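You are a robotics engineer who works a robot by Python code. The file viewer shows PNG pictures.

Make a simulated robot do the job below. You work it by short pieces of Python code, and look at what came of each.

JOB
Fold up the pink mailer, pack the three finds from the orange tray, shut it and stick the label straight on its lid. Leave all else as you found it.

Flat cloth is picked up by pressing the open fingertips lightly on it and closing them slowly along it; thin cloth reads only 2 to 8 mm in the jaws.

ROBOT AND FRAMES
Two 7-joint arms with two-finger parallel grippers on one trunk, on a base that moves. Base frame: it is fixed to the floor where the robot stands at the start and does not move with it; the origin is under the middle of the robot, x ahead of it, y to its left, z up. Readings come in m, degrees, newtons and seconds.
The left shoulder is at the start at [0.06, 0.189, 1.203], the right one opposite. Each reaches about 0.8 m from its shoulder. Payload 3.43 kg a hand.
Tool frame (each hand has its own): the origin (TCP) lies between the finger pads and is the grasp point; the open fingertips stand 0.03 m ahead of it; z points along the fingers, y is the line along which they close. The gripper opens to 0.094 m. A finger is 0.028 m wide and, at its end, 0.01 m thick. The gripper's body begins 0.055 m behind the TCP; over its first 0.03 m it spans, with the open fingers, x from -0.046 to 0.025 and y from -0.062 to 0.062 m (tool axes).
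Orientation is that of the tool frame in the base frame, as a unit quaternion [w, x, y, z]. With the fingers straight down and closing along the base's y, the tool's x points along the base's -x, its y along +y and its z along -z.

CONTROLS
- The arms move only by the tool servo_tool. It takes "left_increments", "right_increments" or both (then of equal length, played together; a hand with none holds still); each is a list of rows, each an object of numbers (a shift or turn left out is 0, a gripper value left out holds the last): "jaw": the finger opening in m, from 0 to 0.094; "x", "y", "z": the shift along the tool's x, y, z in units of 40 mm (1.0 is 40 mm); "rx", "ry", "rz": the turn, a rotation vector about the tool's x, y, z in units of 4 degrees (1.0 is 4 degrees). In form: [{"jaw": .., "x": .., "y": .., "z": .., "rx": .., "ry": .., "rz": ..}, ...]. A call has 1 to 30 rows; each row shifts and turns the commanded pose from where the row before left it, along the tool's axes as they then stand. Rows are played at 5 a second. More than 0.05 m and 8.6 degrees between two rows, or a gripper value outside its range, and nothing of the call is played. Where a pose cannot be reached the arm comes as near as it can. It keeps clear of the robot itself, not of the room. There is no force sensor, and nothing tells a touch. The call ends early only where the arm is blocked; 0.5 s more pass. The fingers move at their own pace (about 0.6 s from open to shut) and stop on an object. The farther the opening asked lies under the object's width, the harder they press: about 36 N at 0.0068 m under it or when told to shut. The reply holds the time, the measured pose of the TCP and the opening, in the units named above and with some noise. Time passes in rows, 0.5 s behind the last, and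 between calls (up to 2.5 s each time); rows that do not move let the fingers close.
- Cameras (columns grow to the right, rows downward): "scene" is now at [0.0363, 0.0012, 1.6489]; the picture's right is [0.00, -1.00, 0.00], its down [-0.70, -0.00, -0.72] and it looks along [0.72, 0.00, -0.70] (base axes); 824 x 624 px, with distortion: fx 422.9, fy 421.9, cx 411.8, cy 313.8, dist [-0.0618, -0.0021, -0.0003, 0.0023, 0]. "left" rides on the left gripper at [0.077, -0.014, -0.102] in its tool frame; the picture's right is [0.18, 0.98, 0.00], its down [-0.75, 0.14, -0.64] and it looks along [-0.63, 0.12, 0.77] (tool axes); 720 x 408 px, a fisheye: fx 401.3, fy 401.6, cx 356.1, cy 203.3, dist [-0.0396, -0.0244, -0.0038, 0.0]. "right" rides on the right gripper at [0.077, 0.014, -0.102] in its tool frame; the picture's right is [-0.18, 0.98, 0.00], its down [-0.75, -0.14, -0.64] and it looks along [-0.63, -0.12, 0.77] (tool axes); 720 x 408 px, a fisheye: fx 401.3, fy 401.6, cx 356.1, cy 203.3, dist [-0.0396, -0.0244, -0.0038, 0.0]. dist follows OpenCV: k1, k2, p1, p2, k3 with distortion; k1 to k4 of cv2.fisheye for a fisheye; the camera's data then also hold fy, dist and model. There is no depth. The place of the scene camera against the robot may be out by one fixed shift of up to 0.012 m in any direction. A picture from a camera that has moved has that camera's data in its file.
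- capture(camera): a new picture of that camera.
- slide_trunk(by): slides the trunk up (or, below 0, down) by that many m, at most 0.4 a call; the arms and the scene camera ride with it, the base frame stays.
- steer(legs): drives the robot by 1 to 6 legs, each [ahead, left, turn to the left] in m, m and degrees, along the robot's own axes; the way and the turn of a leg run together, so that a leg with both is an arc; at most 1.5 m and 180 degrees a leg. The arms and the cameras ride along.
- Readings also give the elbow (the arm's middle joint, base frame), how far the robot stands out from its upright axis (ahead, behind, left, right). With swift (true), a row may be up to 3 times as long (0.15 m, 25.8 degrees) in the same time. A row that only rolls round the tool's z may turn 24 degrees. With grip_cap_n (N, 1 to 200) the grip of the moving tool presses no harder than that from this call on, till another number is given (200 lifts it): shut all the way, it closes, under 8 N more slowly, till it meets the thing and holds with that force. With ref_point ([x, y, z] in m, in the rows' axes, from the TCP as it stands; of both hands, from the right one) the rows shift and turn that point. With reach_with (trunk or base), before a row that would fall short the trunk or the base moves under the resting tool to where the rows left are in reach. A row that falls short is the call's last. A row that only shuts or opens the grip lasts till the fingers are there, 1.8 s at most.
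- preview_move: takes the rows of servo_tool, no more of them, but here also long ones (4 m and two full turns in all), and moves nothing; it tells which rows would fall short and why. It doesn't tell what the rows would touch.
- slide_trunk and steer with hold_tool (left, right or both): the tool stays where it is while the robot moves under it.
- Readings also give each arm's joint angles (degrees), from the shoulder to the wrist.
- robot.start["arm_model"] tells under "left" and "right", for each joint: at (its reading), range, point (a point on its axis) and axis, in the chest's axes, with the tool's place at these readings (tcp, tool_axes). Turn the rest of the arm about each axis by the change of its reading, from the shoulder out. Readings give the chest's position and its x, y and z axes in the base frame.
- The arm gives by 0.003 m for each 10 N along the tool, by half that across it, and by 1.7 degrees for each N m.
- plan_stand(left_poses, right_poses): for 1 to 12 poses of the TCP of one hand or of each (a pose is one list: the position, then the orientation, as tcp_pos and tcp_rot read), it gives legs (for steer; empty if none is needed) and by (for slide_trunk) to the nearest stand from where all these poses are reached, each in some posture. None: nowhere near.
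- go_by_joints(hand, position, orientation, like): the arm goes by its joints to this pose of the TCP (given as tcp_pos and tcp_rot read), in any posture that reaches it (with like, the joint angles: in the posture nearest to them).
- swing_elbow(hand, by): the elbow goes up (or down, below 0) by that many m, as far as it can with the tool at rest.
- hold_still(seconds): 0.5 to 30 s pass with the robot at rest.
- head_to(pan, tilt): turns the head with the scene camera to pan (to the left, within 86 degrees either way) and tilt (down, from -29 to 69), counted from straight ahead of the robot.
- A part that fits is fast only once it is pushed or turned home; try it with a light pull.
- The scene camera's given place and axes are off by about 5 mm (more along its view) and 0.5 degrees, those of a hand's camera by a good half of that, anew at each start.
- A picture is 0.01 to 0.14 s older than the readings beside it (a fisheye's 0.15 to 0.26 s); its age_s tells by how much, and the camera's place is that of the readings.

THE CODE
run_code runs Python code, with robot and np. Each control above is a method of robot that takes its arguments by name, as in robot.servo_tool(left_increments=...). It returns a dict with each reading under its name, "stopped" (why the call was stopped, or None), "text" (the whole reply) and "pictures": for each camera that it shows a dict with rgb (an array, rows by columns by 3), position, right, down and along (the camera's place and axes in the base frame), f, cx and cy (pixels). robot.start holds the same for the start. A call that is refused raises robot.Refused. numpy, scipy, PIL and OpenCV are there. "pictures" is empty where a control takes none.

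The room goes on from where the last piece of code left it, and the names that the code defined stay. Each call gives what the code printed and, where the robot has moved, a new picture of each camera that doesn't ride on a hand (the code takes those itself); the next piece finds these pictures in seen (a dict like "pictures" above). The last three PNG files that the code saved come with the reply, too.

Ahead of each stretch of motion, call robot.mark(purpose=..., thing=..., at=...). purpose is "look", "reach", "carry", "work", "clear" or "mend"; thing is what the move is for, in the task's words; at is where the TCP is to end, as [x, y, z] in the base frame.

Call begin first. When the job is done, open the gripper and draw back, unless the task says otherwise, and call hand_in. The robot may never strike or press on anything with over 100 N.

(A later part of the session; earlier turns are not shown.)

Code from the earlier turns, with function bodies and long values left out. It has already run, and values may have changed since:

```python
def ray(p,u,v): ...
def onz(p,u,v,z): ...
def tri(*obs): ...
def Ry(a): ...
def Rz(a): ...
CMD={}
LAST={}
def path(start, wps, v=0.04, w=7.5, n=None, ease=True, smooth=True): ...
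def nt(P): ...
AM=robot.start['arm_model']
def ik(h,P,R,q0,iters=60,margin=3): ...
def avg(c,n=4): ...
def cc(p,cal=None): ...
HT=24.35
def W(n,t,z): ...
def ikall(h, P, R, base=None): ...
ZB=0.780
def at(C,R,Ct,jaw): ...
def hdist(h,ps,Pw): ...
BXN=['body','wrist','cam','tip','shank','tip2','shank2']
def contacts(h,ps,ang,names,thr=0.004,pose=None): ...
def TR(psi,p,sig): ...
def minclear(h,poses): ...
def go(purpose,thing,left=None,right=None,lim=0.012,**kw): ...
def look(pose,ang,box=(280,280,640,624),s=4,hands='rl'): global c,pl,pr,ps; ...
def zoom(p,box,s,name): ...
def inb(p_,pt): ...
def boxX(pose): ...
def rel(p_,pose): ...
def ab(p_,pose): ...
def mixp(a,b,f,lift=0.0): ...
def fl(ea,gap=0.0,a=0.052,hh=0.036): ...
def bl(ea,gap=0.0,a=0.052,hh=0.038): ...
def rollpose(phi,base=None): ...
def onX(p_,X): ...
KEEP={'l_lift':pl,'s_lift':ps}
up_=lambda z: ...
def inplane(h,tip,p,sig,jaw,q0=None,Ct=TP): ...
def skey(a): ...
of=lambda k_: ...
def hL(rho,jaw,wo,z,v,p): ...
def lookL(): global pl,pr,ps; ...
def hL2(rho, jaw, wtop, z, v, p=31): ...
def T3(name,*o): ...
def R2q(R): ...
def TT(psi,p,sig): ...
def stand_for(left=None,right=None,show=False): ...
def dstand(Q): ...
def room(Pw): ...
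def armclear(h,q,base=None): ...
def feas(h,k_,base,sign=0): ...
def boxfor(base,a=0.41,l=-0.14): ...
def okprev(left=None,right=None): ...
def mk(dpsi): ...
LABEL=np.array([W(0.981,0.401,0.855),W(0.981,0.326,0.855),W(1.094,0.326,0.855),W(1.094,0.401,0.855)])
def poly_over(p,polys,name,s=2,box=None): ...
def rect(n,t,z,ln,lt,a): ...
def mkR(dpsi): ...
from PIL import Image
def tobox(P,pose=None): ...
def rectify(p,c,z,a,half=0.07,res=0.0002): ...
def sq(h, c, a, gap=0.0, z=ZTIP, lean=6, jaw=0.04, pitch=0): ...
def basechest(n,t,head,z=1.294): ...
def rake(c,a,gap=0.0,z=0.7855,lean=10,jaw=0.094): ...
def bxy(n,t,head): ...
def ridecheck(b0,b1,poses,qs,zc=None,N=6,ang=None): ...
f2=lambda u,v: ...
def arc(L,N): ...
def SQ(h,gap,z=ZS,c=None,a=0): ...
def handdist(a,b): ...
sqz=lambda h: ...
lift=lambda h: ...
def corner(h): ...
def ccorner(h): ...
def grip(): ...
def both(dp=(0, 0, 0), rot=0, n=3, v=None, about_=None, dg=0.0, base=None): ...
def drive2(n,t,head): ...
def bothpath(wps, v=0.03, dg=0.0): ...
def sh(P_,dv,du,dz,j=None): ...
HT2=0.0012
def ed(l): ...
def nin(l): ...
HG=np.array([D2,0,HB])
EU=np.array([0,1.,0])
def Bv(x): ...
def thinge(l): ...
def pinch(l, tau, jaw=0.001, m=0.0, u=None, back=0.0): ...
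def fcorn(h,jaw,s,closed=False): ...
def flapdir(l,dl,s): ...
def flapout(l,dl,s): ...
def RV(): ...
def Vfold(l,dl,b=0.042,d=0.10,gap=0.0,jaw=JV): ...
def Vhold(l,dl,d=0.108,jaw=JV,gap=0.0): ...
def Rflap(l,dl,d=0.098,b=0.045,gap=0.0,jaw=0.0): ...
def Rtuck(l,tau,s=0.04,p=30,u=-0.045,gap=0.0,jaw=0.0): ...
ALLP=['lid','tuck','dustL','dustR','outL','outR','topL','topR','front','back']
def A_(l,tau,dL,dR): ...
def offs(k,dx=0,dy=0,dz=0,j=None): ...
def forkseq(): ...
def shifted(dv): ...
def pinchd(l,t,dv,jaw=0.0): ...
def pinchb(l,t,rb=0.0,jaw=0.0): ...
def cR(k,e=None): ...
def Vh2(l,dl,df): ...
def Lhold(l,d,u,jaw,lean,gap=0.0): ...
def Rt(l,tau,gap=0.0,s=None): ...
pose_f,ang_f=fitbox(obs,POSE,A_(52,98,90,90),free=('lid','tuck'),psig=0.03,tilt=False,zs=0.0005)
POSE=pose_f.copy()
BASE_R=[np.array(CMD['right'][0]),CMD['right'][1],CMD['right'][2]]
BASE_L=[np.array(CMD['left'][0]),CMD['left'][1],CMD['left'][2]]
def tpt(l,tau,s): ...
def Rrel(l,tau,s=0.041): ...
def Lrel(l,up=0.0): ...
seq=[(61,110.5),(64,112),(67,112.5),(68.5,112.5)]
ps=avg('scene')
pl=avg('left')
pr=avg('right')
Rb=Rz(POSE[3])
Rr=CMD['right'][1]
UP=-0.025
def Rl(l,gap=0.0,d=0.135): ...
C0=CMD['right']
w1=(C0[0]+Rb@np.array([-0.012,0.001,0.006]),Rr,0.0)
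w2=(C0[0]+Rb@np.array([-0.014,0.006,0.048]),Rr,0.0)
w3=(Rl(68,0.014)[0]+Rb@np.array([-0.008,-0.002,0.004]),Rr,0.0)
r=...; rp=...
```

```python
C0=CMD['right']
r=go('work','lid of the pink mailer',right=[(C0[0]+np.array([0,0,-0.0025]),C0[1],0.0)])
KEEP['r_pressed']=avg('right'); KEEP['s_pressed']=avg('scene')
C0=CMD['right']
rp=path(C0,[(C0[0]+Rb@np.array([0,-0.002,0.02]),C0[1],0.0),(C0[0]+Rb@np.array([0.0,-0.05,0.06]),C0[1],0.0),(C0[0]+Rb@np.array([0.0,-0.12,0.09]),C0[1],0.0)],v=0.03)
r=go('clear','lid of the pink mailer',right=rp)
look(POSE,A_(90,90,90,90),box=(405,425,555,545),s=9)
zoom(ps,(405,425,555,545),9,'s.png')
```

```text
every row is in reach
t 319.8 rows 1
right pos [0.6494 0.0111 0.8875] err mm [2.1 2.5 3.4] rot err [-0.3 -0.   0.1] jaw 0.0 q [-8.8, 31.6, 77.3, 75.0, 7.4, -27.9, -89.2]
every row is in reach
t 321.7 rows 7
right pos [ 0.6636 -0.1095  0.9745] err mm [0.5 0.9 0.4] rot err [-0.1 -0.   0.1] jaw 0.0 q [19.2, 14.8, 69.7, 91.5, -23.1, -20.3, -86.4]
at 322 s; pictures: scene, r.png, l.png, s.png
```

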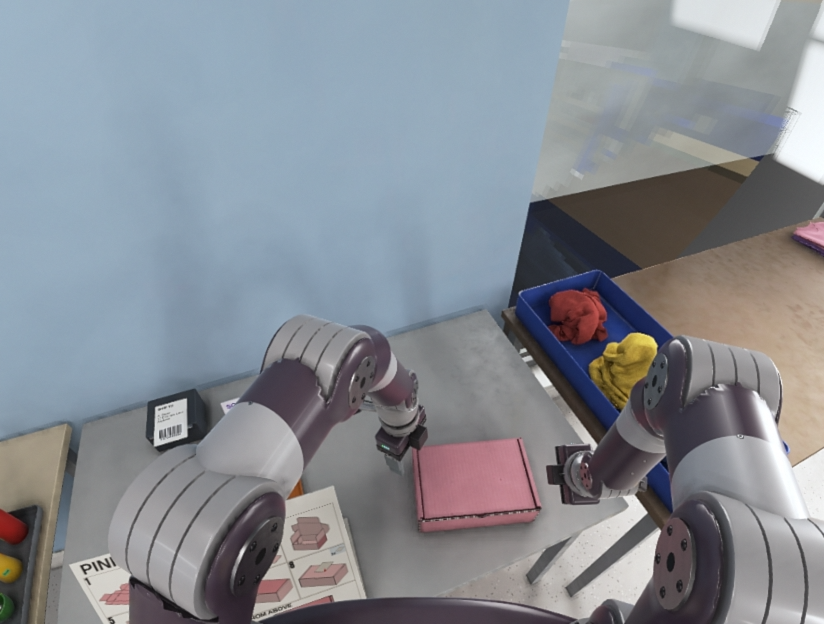

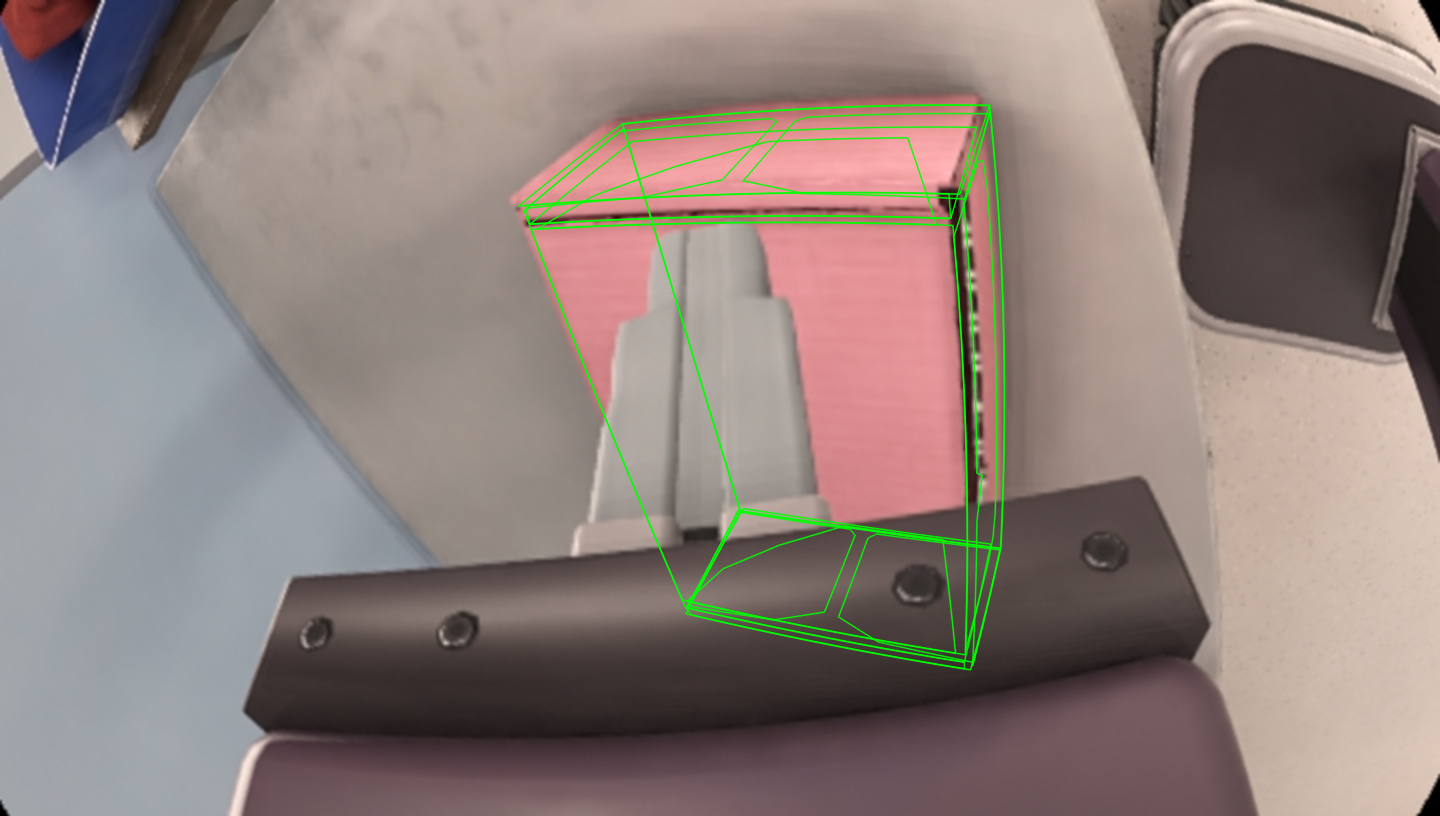

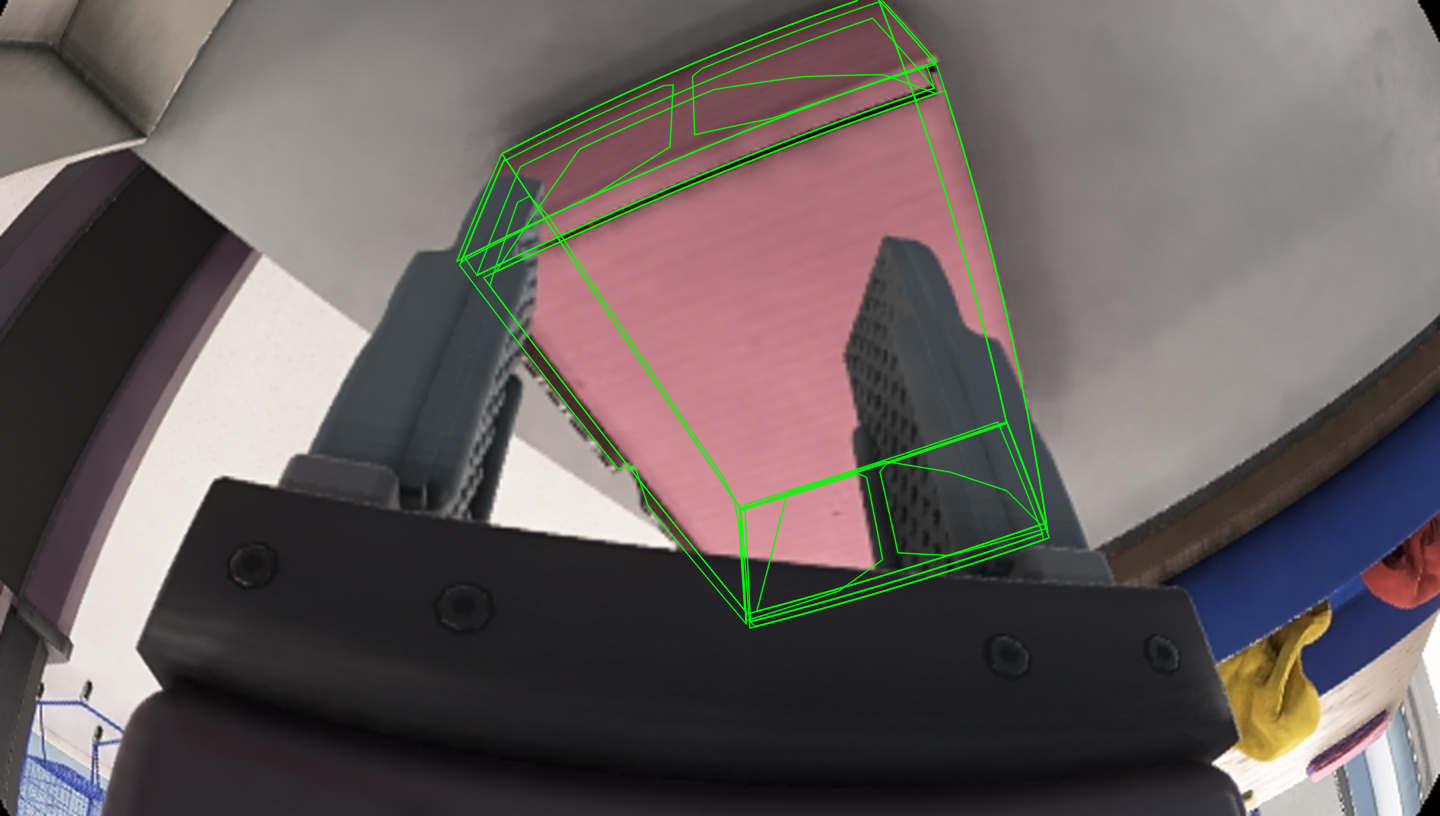

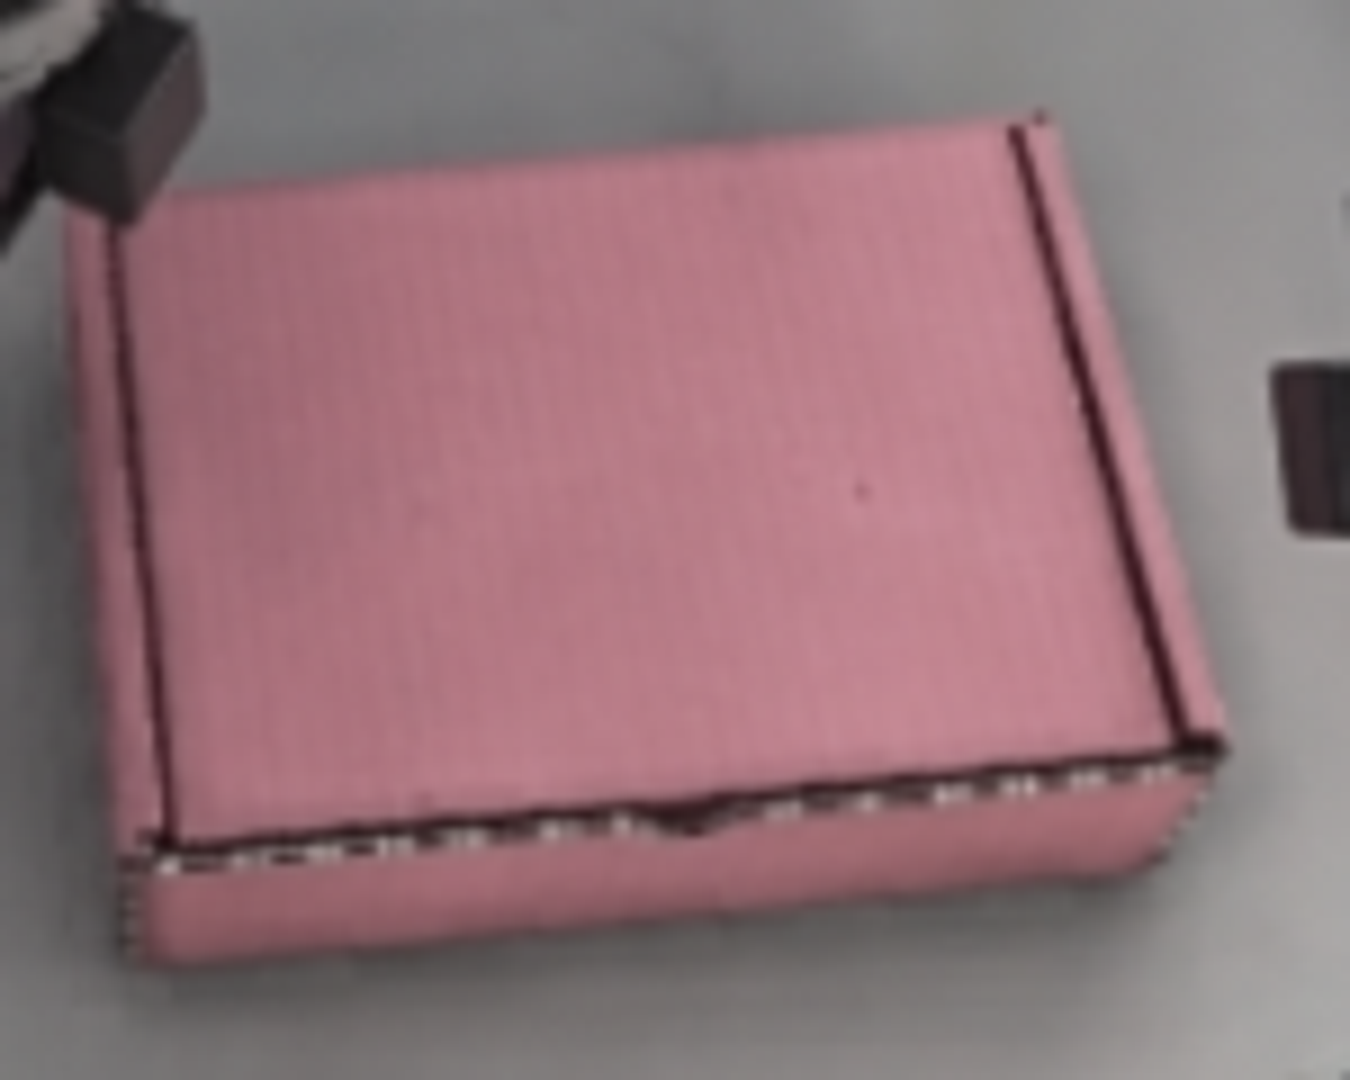

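```python
import inspect
ps=avg('scene')
Image.fromarray(ps['rgb']).resize((1648,1248),Image.LANCZOS).save('s.png')
p1=KEEP['s_P1']
Image.fromarray(p1['rgb']).resize((1648,1248),Image.LANCZOS).save('s1.png')
print(list(KEEP.keys())); print(LABEL)
print(LAST['text'])
```

```text
['l_lift', 's_lift', 'l_low', 's_low', 'l_park', 's_park', 'l_B', 's_B', 'l_fr', 's_fr', 'l_fr2', 'frame_set', 'tin_dn', 's_tile', 'r_two', 's_two', 'l_tile', 's_P1', 'l_rk', 'l_sq', 'r_sq', 'l_behind', 's_rel', 'r_pressed', 's_pressed']
[[0.7284 0.7698 0.855 ]
 [0.7593 0.7015 0.855 ]
 [0.8623 0.7481 0.855 ]
 [0.8313 0.8164 0.855 ]]
clock: 321.7
left_tcp_pos: [0.6983, 0.1838, 0.9814]
left_tcp_rot: [0.032, 0.853, 0.521, -0.014]
left_opening: 0.0599
left_joint angles: [-22.7, 37.1, 44.0, 72.8, 8.3, 24.5, -105.8]
left_elbow: [0.5531, 0.2493, 1.4131]
right_tcp_pos: [0.6636, -0.1095, 0.9745]
right_tcp_rot: [-0.152, 0.717, -0.665, 0.142]
right_opening: 0.0
right_joint angles: [19.2, 14.8, 69.7, 91.5, -23.1, -20.3, -86.4]
right_elbow: [0.5275, -0.0999, 1.43]
right joints allow a turn about the tool's z of: [260.0, -110.0]
trunk travel left (down, up): [-0.865, 0.125]
robot x, y, heading: [0.2612, 0.1352, 3.6]
stands out: [0.493, 0.255, 0.274, 0.378]
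chest position: [0.2623, 0.1361, 1.2964]
chest axes: [[0.9978, 0.0659, -0.0016], [-0.0659, 0.9978, 0.0007], [0.0016, -0.0005, 1.0]]
head pan, tilt: [0.2, 44.1]
at 322 s; pictures: s.png, s1.png
```

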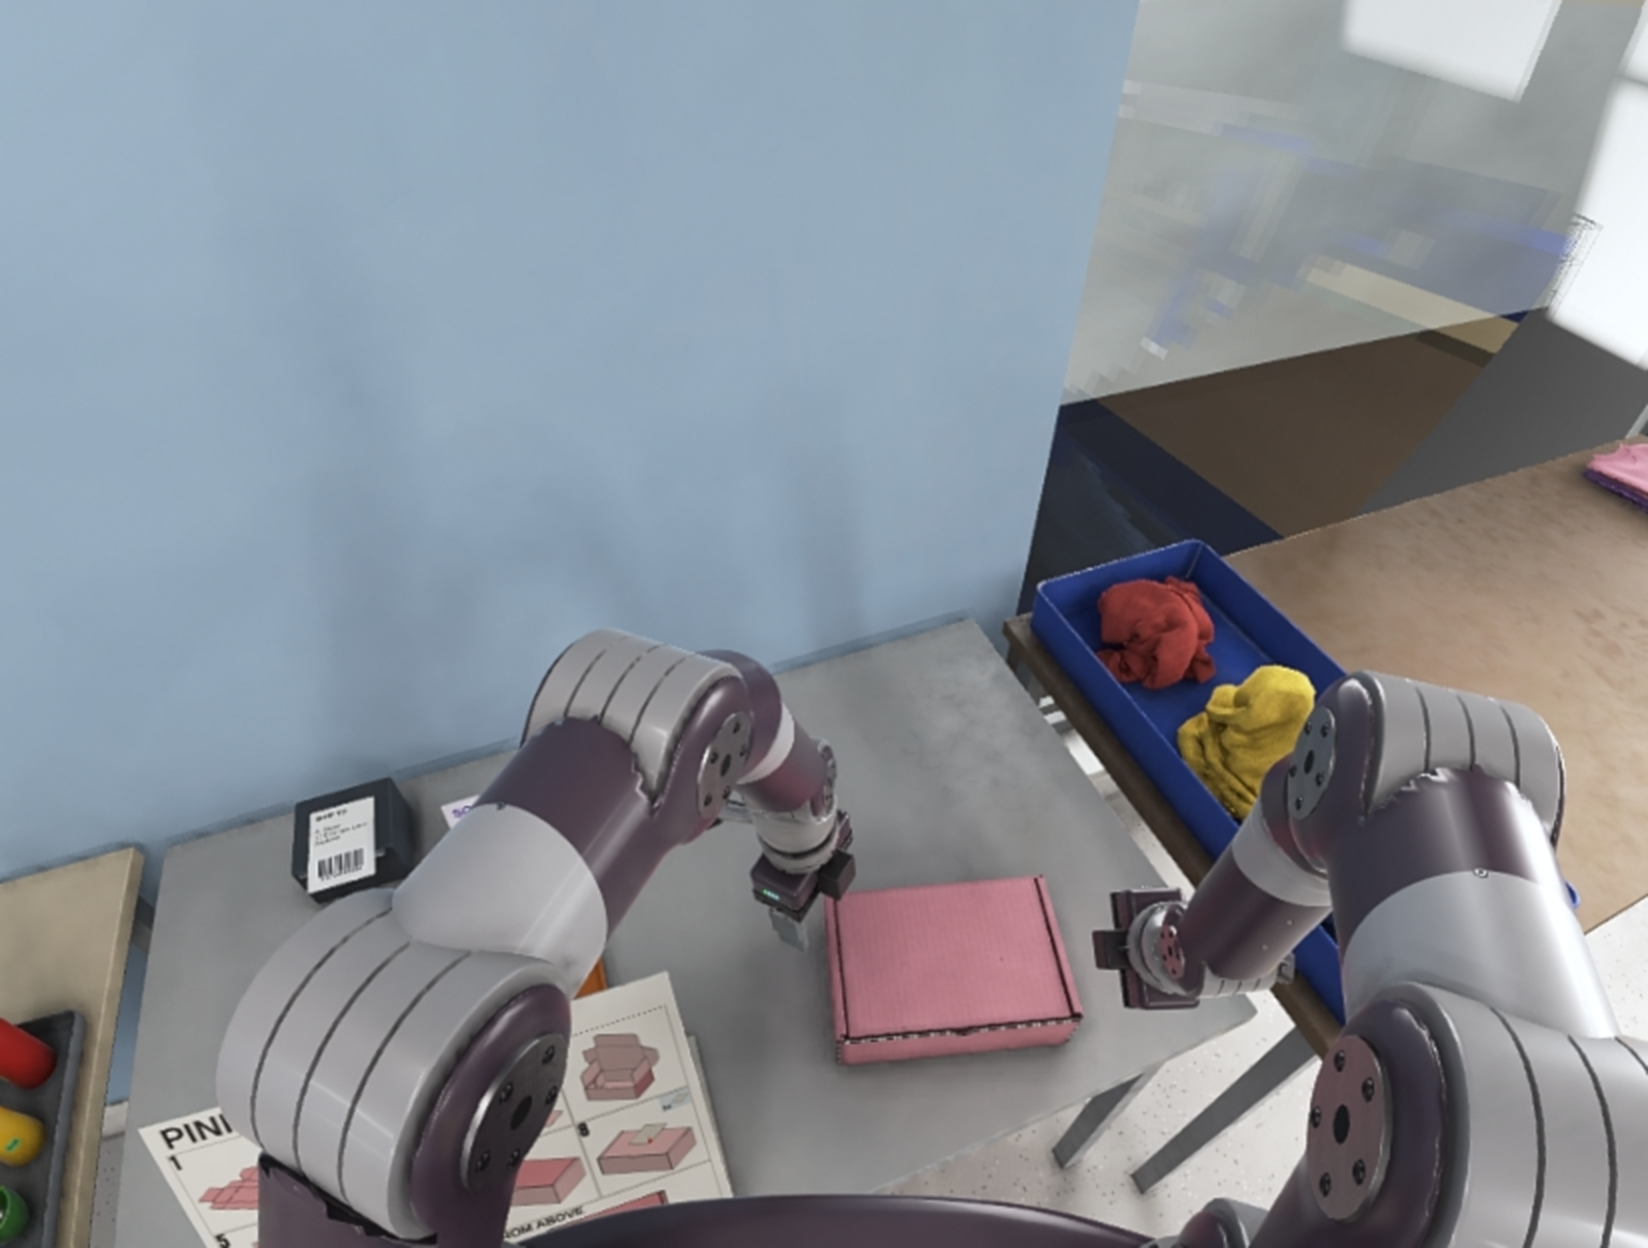

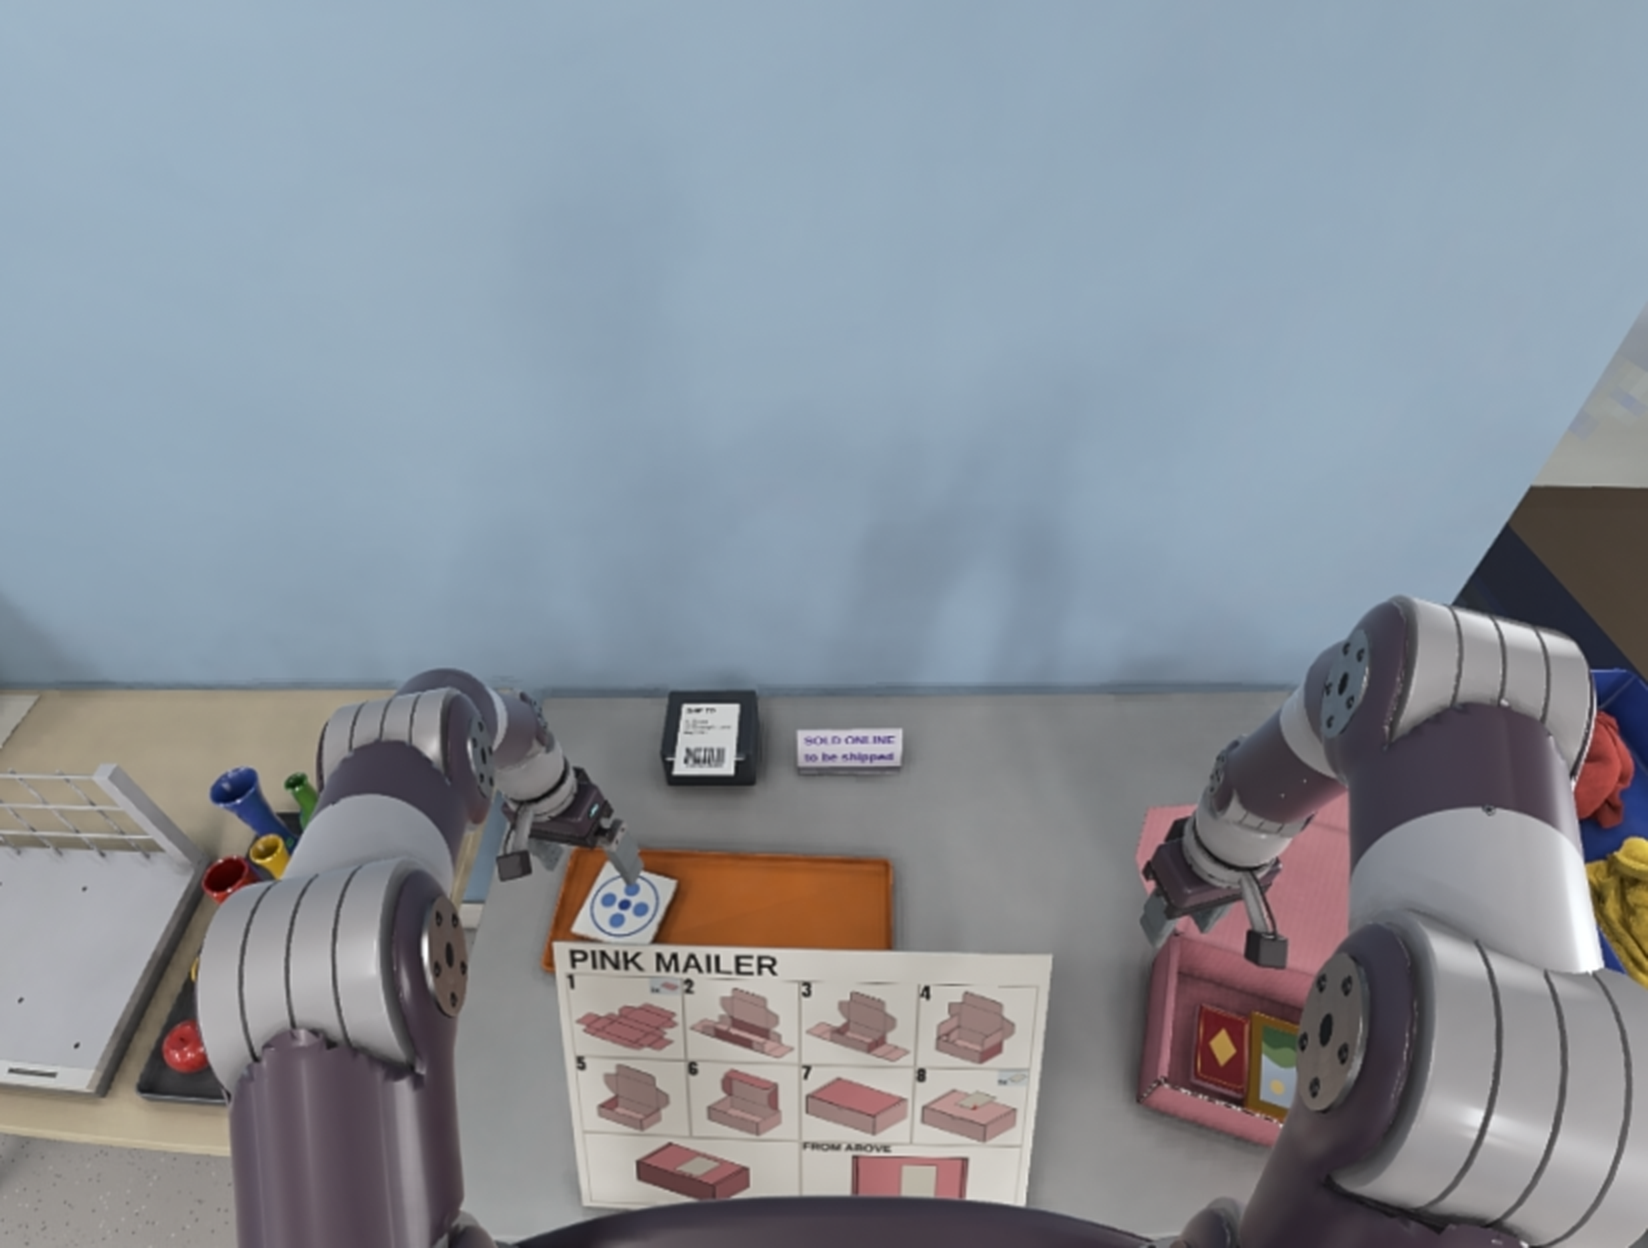

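```python
a=Image.fromarray(ps['rgb']).crop((135,375,225,465)).resize((900,900),Image.BICUBIC)
b=Image.fromarray(p1['rgb']).crop((310,325,400,415)).resize((900,900),Image.BICUBIC)
im=Image.new('RGB',(1800,900)); im.paste(a,(0,0)); im.paste(b,(900,0)); im.save('d.png')
zoom(p1,(270,520,540,610),6,'sh.png')
print(robot.start['pictures'].keys())
s0=robot.start['pictures']['scene']; Image.fromarray(s0['rgb']).resize((1648,1248),Image.LANCZOS).save('s0.png')
```

```text
dict_keys(['scene', 'right', 'left'])
at 322 s; pictures: d.png, sh.png, s0.png
```

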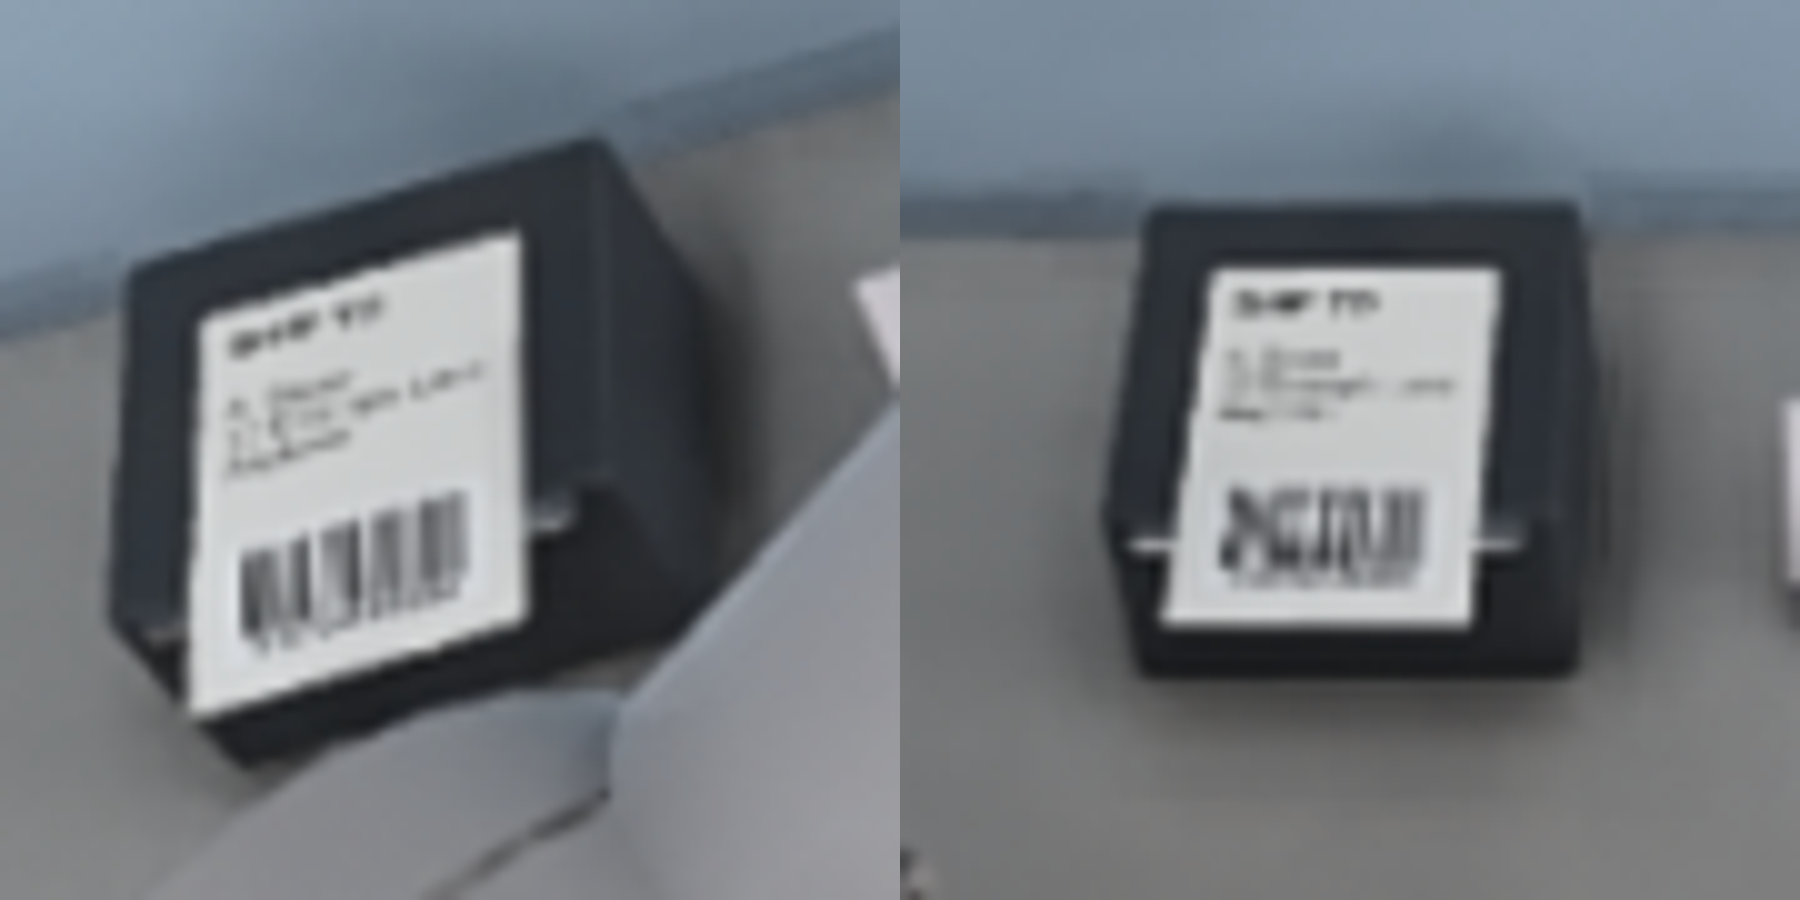

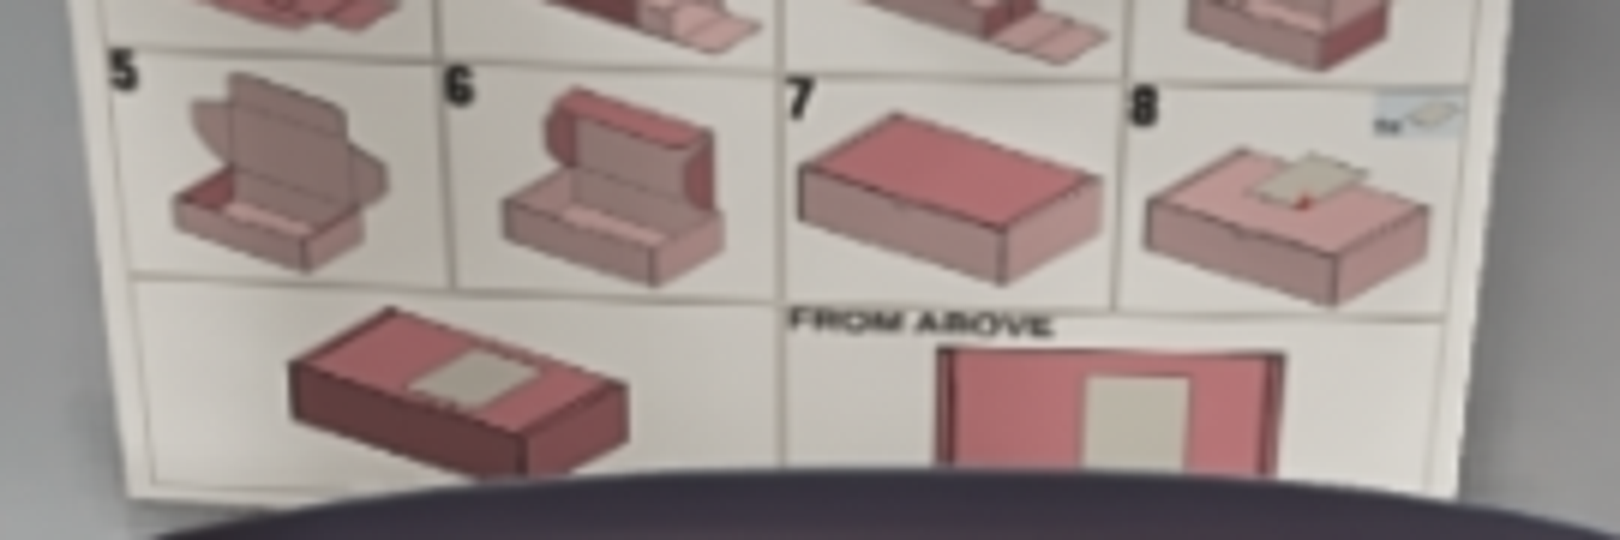

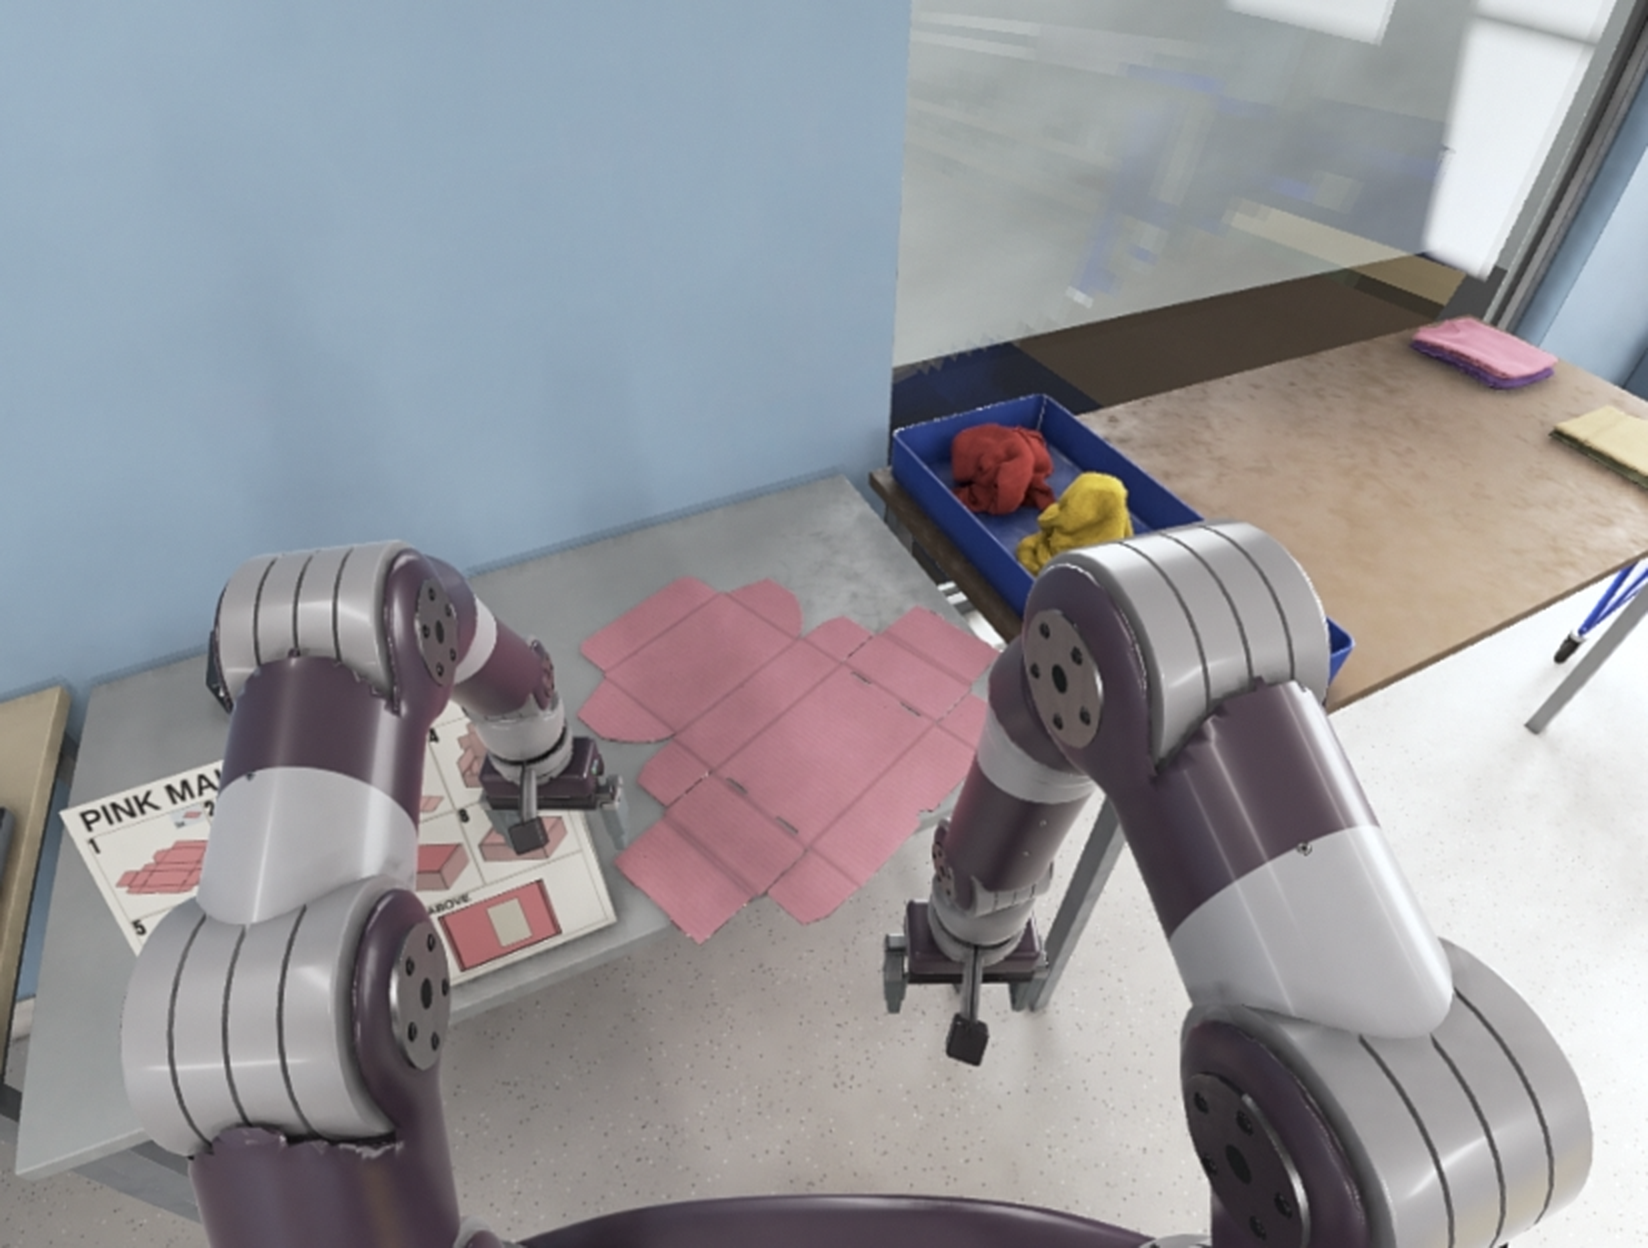

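```python
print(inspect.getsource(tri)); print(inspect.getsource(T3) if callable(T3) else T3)
A=lambda x,y:(135+x/10-0.5,375+y/10-0.5); Bq=lambda x,y:(310+(x-900)/10-0.5,325+y/10-0.5)
pa=[A(200,318),A(521,229),A(528,612),A(190,722),A(148,637),A(573,518)]
pb=[Bq(1210,268),Bq(1501,268),Bq(1472,627),Bq(1161,625),Bq(1130,545),Bq(1522,545)]
qa,qb=cc(ps),cc(dict(p1,cam='scene'))
for a_,b_ in zip(pa,pb):
    o1,d1=ray(qa,*a_); o2,d2=ray(qb,*b_)
    M=np.c_[d1,-d2]; s_=np.linalg.lstsq(M,o2-o1,rcond=None)[0]; X1=o1+s_[0]*d1; X2=o2+s_[1]*d2
    print(nt((X1+X2)/2),'miss',round(np.linalg.norm(X1-X2)*1000,1), 'on .855',nt(onz(qa,*a_,0.855))[:2],nt(onz(qb,*b_,0.855))[:2])
print(AM['left']['range'], np.array(AM['left']['point']), AM['left']['at'])
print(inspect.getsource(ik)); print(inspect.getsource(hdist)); print(BXN); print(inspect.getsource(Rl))
```

```text
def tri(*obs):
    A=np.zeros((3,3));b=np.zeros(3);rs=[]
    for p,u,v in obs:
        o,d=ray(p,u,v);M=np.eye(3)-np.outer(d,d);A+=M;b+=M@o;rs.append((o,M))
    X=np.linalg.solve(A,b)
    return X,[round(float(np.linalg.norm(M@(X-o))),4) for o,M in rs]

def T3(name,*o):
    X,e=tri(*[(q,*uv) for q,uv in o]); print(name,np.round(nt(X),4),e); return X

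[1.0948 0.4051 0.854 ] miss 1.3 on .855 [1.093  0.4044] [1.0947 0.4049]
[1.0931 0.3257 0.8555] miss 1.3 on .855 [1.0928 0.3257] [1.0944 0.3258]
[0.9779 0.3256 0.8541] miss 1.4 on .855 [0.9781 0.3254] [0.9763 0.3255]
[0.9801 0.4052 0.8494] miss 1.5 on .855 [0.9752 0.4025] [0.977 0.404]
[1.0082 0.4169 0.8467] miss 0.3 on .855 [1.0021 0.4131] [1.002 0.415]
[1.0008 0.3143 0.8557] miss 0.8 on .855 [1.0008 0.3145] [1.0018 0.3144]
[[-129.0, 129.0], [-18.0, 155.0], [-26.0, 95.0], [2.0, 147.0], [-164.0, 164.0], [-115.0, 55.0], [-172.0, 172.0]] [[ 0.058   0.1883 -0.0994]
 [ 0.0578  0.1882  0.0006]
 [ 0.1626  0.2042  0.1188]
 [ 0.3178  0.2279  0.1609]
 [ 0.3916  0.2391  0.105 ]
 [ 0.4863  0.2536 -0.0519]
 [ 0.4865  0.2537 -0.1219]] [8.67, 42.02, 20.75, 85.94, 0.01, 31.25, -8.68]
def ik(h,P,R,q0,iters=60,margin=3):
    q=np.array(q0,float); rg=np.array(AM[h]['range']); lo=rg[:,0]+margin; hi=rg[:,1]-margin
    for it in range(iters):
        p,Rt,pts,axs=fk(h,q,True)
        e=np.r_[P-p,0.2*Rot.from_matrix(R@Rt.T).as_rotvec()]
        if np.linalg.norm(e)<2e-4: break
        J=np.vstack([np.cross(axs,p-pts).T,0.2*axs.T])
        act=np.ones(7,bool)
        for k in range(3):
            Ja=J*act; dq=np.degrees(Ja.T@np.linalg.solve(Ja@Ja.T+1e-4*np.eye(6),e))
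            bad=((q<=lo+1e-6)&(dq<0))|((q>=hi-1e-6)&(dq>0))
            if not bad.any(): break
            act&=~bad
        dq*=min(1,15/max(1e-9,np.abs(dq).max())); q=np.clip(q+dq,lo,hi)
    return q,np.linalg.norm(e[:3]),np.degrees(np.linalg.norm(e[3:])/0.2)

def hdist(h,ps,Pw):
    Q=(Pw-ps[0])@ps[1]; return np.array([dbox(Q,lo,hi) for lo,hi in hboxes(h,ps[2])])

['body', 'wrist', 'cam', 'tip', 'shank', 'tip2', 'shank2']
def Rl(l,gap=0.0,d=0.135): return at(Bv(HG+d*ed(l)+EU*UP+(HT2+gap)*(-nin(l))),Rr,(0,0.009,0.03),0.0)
at 322 s; pictures: none, as the robot has not moved
```

```python
LB=dict(n0=0.978,n1=1.094,t0=0.3256,t1=0.405,z=0.854,bar=1.003)
def Rlab(psi,al,up=1):   # tool orientation in a label-aligned frame (x far, y left), label tilted by al (far end down)
    z=np.array([np.cos(np.radians(psi)),np.sin(np.radians(psi)),0]); y=np.array([0,0,1.0*up]); x=np.cross(y,z)
    return Ry(al)@np.c_[x,y,z]
print(Ry(10)@[1,0,0])
def gpose(psi,al,dep=0.019,du=0.0,up=1,jaw=0.03):
    R=Rz(HT)@Rlab(psi,al,up)
    # leading fingertip corner goes dep beyond the label's front edge
    tipn=LB['n0']+dep-0.014*abs(np.sin(np.radians(psi)))
    return at(W(tipn,(LB['t0']+LB['t1'])/2+du,LB['z']),R,(0,0,0.03),jaw)
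res=[]
import itertools
for psi in (-15,-25,-30,-35,-43):
    best=[]
    g=gpose(psi,5,du=0.012)
    for bn,bt,hd,cz in itertools.product((0.26,0.30),(0.2,0.26,0.32,0.38,0.44),(0,-10,-20,-30),(1.05,1.12,1.19,1.26)):
        if bn>0.29 and hd<-21: continue
        base=basechest(bn,bt,hd,cz)
        sols=[s for s in ikall('left',g[0],g[1],base) if s[0][5]<0 and s[1]>6]
        if not sols: continue
        cl=[armclear('left',s[0],base)['sheet'] for s in sols[::2]]
        best.append((round(max(cl),3),round(min(cl),3),bn,bt,hd,cz,np.round(sols[::2][int(np.argmax(cl))][0]).tolist()))
    best.sort(reverse=True); print(psi,{k:round(v,3) for k,v in minclear('left',[g]).items() if v<0.06})
    for b_ in best[:6]: print('   ',b_)
```

```text
[ 0.9848  0.     -0.1736]
-15 {('table', 'finger'): 0.05, ('table', 'body'): 0.023, ('sheet', 'body'): 0.021}
    (0.023, -0.024, 0.3, 0.26, -20, 1.26, [24.0, 103.0, 6.0, 68.0, -19.0, -82.0, -88.0])
    (0.023, -0.025, 0.3, 0.32, -20, 1.26, [14.0, 103.0, 6.0, 67.0, -9.0, -81.0, -88.0])
    (0.023, -0.026, 0.3, 0.26, -20, 1.12, [24.0, 65.0, 30.0, 83.0, -19.0, -83.0, -88.0])
    (0.023, -0.027, 0.3, 0.32, -20, 1.12, [14.0, 65.0, 30.0, 83.0, -9.0, -82.0, -88.0])
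    (0.023, -0.028, 0.26, 0.32, -30, 1.19, [28.0, 84.0, 18.0, 74.0, -13.0, -81.0, -88.0])
    (0.023, -0.03, 0.26, 0.26, -30, 1.19, [38.0, 90.0, 6.0, 81.0, -23.0, -82.0, -88.0])
-25 {('table', 'finger'): 0.049, ('table', 'body'): 0.022, ('sheet', 'body'): 0.029}
    (0.036, -0.003, 0.3, 0.44, -20, 1.19, [2.0, 102.0, -18.0, 91.0, -7.0, -80.0, -87.0])
    (0.036, -0.004, 0.3, 0.44, -20, 1.12, [2.0, 90.0, -18.0, 104.0, -7.0, -81.0, -87.0])
    (0.036, -0.008, 0.3, 0.38, -20, 1.19, [11.0, 90.0, 6.0, 82.0, -16.0, -83.0, -87.0])
    (0.036, -0.014, 0.3, 0.38, -20, 1.12, [11.0, 71.0, 18.0, 87.0, -16.0, -82.0, -87.0])
    (0.036, -0.021, 0.3, 0.32, -20, 1.12, [21.0, 71.0, 18.0, 88.0, -26.0, -83.0, -87.0])
    (0.036, -0.021, 0.3, 0.26, -20, 1.19, [30.0, 90.0, 6.0, 81.0, -35.0, -83.0, -86.0])
-30 {('table', 'finger'): 0.049, ('table', 'body'): 0.022, ('sheet', 'body'): 0.039}
    (0.05, 0.003, 0.3, 0.38, -20, 1.19, [14.0, 96.0, -6.0, 87.0, -24.0, -83.0, -86.0])
    (0.049, 0.011, 0.3, 0.44, -20, 1.12, [5.0, 84.0, -6.0, 97.0, -15.0, -81.0, -86.0])
    (0.048, -0.008, 0.3, 0.32, -20, 1.19, [23.0, 90.0, 6.0, 80.0, -34.0, -83.0, -85.0])
    (0.047, 0.012, 0.3, 0.44, -20, 1.19, [5.0, 103.0, -18.0, 90.0, -15.0, -80.0, -86.0])
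    (0.047, -0.002, 0.3, 0.38, -20, 1.12, [14.0, 77.0, 6.0, 93.0, -24.0, -83.0, -86.0])
    (0.044, -0.014, 0.3, 0.32, -20, 1.12, [23.0, 71.0, 18.0, 86.0, -34.0, -82.0, -85.0])
-35 {('table', 'finger'): 0.049, ('table', 'body'): 0.021, ('sheet', 'body'): 0.057}
    (0.058, 0.025, 0.3, 0.44, -20, 1.19, [8.0, 103.0, -18.0, 88.0, -23.0, -79.0, -84.0])
    (0.058, 0.025, 0.3, 0.44, -20, 1.12, [8.0, 78.0, 6.0, 89.0, -23.0, -80.0, -84.0])
    (0.057, 0.012, 0.3, 0.38, -20, 1.19, [17.0, 91.0, 6.0, 77.0, -32.0, -81.0, -84.0])
    (0.054, 0.009, 0.3, 0.38, -20, 1.12, [17.0, 72.0, 18.0, 83.0, -32.0, -80.0, -84.0])
    (0.052, 0.024, 0.3, 0.44, -20, 1.05, [8.0, 66.0, 6.0, 99.0, -23.0, -78.0, -84.0])
    (0.051, 0.017, 0.26, 0.44, -30, 1.12, [22.0, 85.0, -6.0, 93.0, -27.0, -78.0, -83.0])
-43 {('table', 'finger'): 0.048, ('table', 'body'): 0.02}
    (0.073, 0.049, 0.3, 0.44, -20, 1.19, [12.0, 92.0, 6.0, 70.0, -36.0, -77.0, -80.0])
    (0.071, 0.044, 0.3, 0.44, -20, 1.12, [12.0, 79.0, 6.0, 85.0, -36.0, -78.0, -81.0])
    (0.064, 0.047, 0.3, 0.44, -10, 1.12, [0.0, 87.0, -6.0, 83.0, -35.0, -73.0, -77.0])
    (0.064, 0.044, 0.3, 0.44, -20, 1.05, [12.0, 61.0, 18.0, 88.0, -36.0, -75.0, -79.0])
    (0.064, 0.034, 0.3, 0.38, -20, 1.19, [21.0, 92.0, 6.0, 72.0, -45.0, -79.0, -79.0])
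    (0.062, 0.038, 0.26, 0.44, -30, 1.19, [25.0, 99.0, -6.0, 74.0, -40.0, -76.0, -78.0])
at 322 s; pictures: none, as the robot has not moved
```

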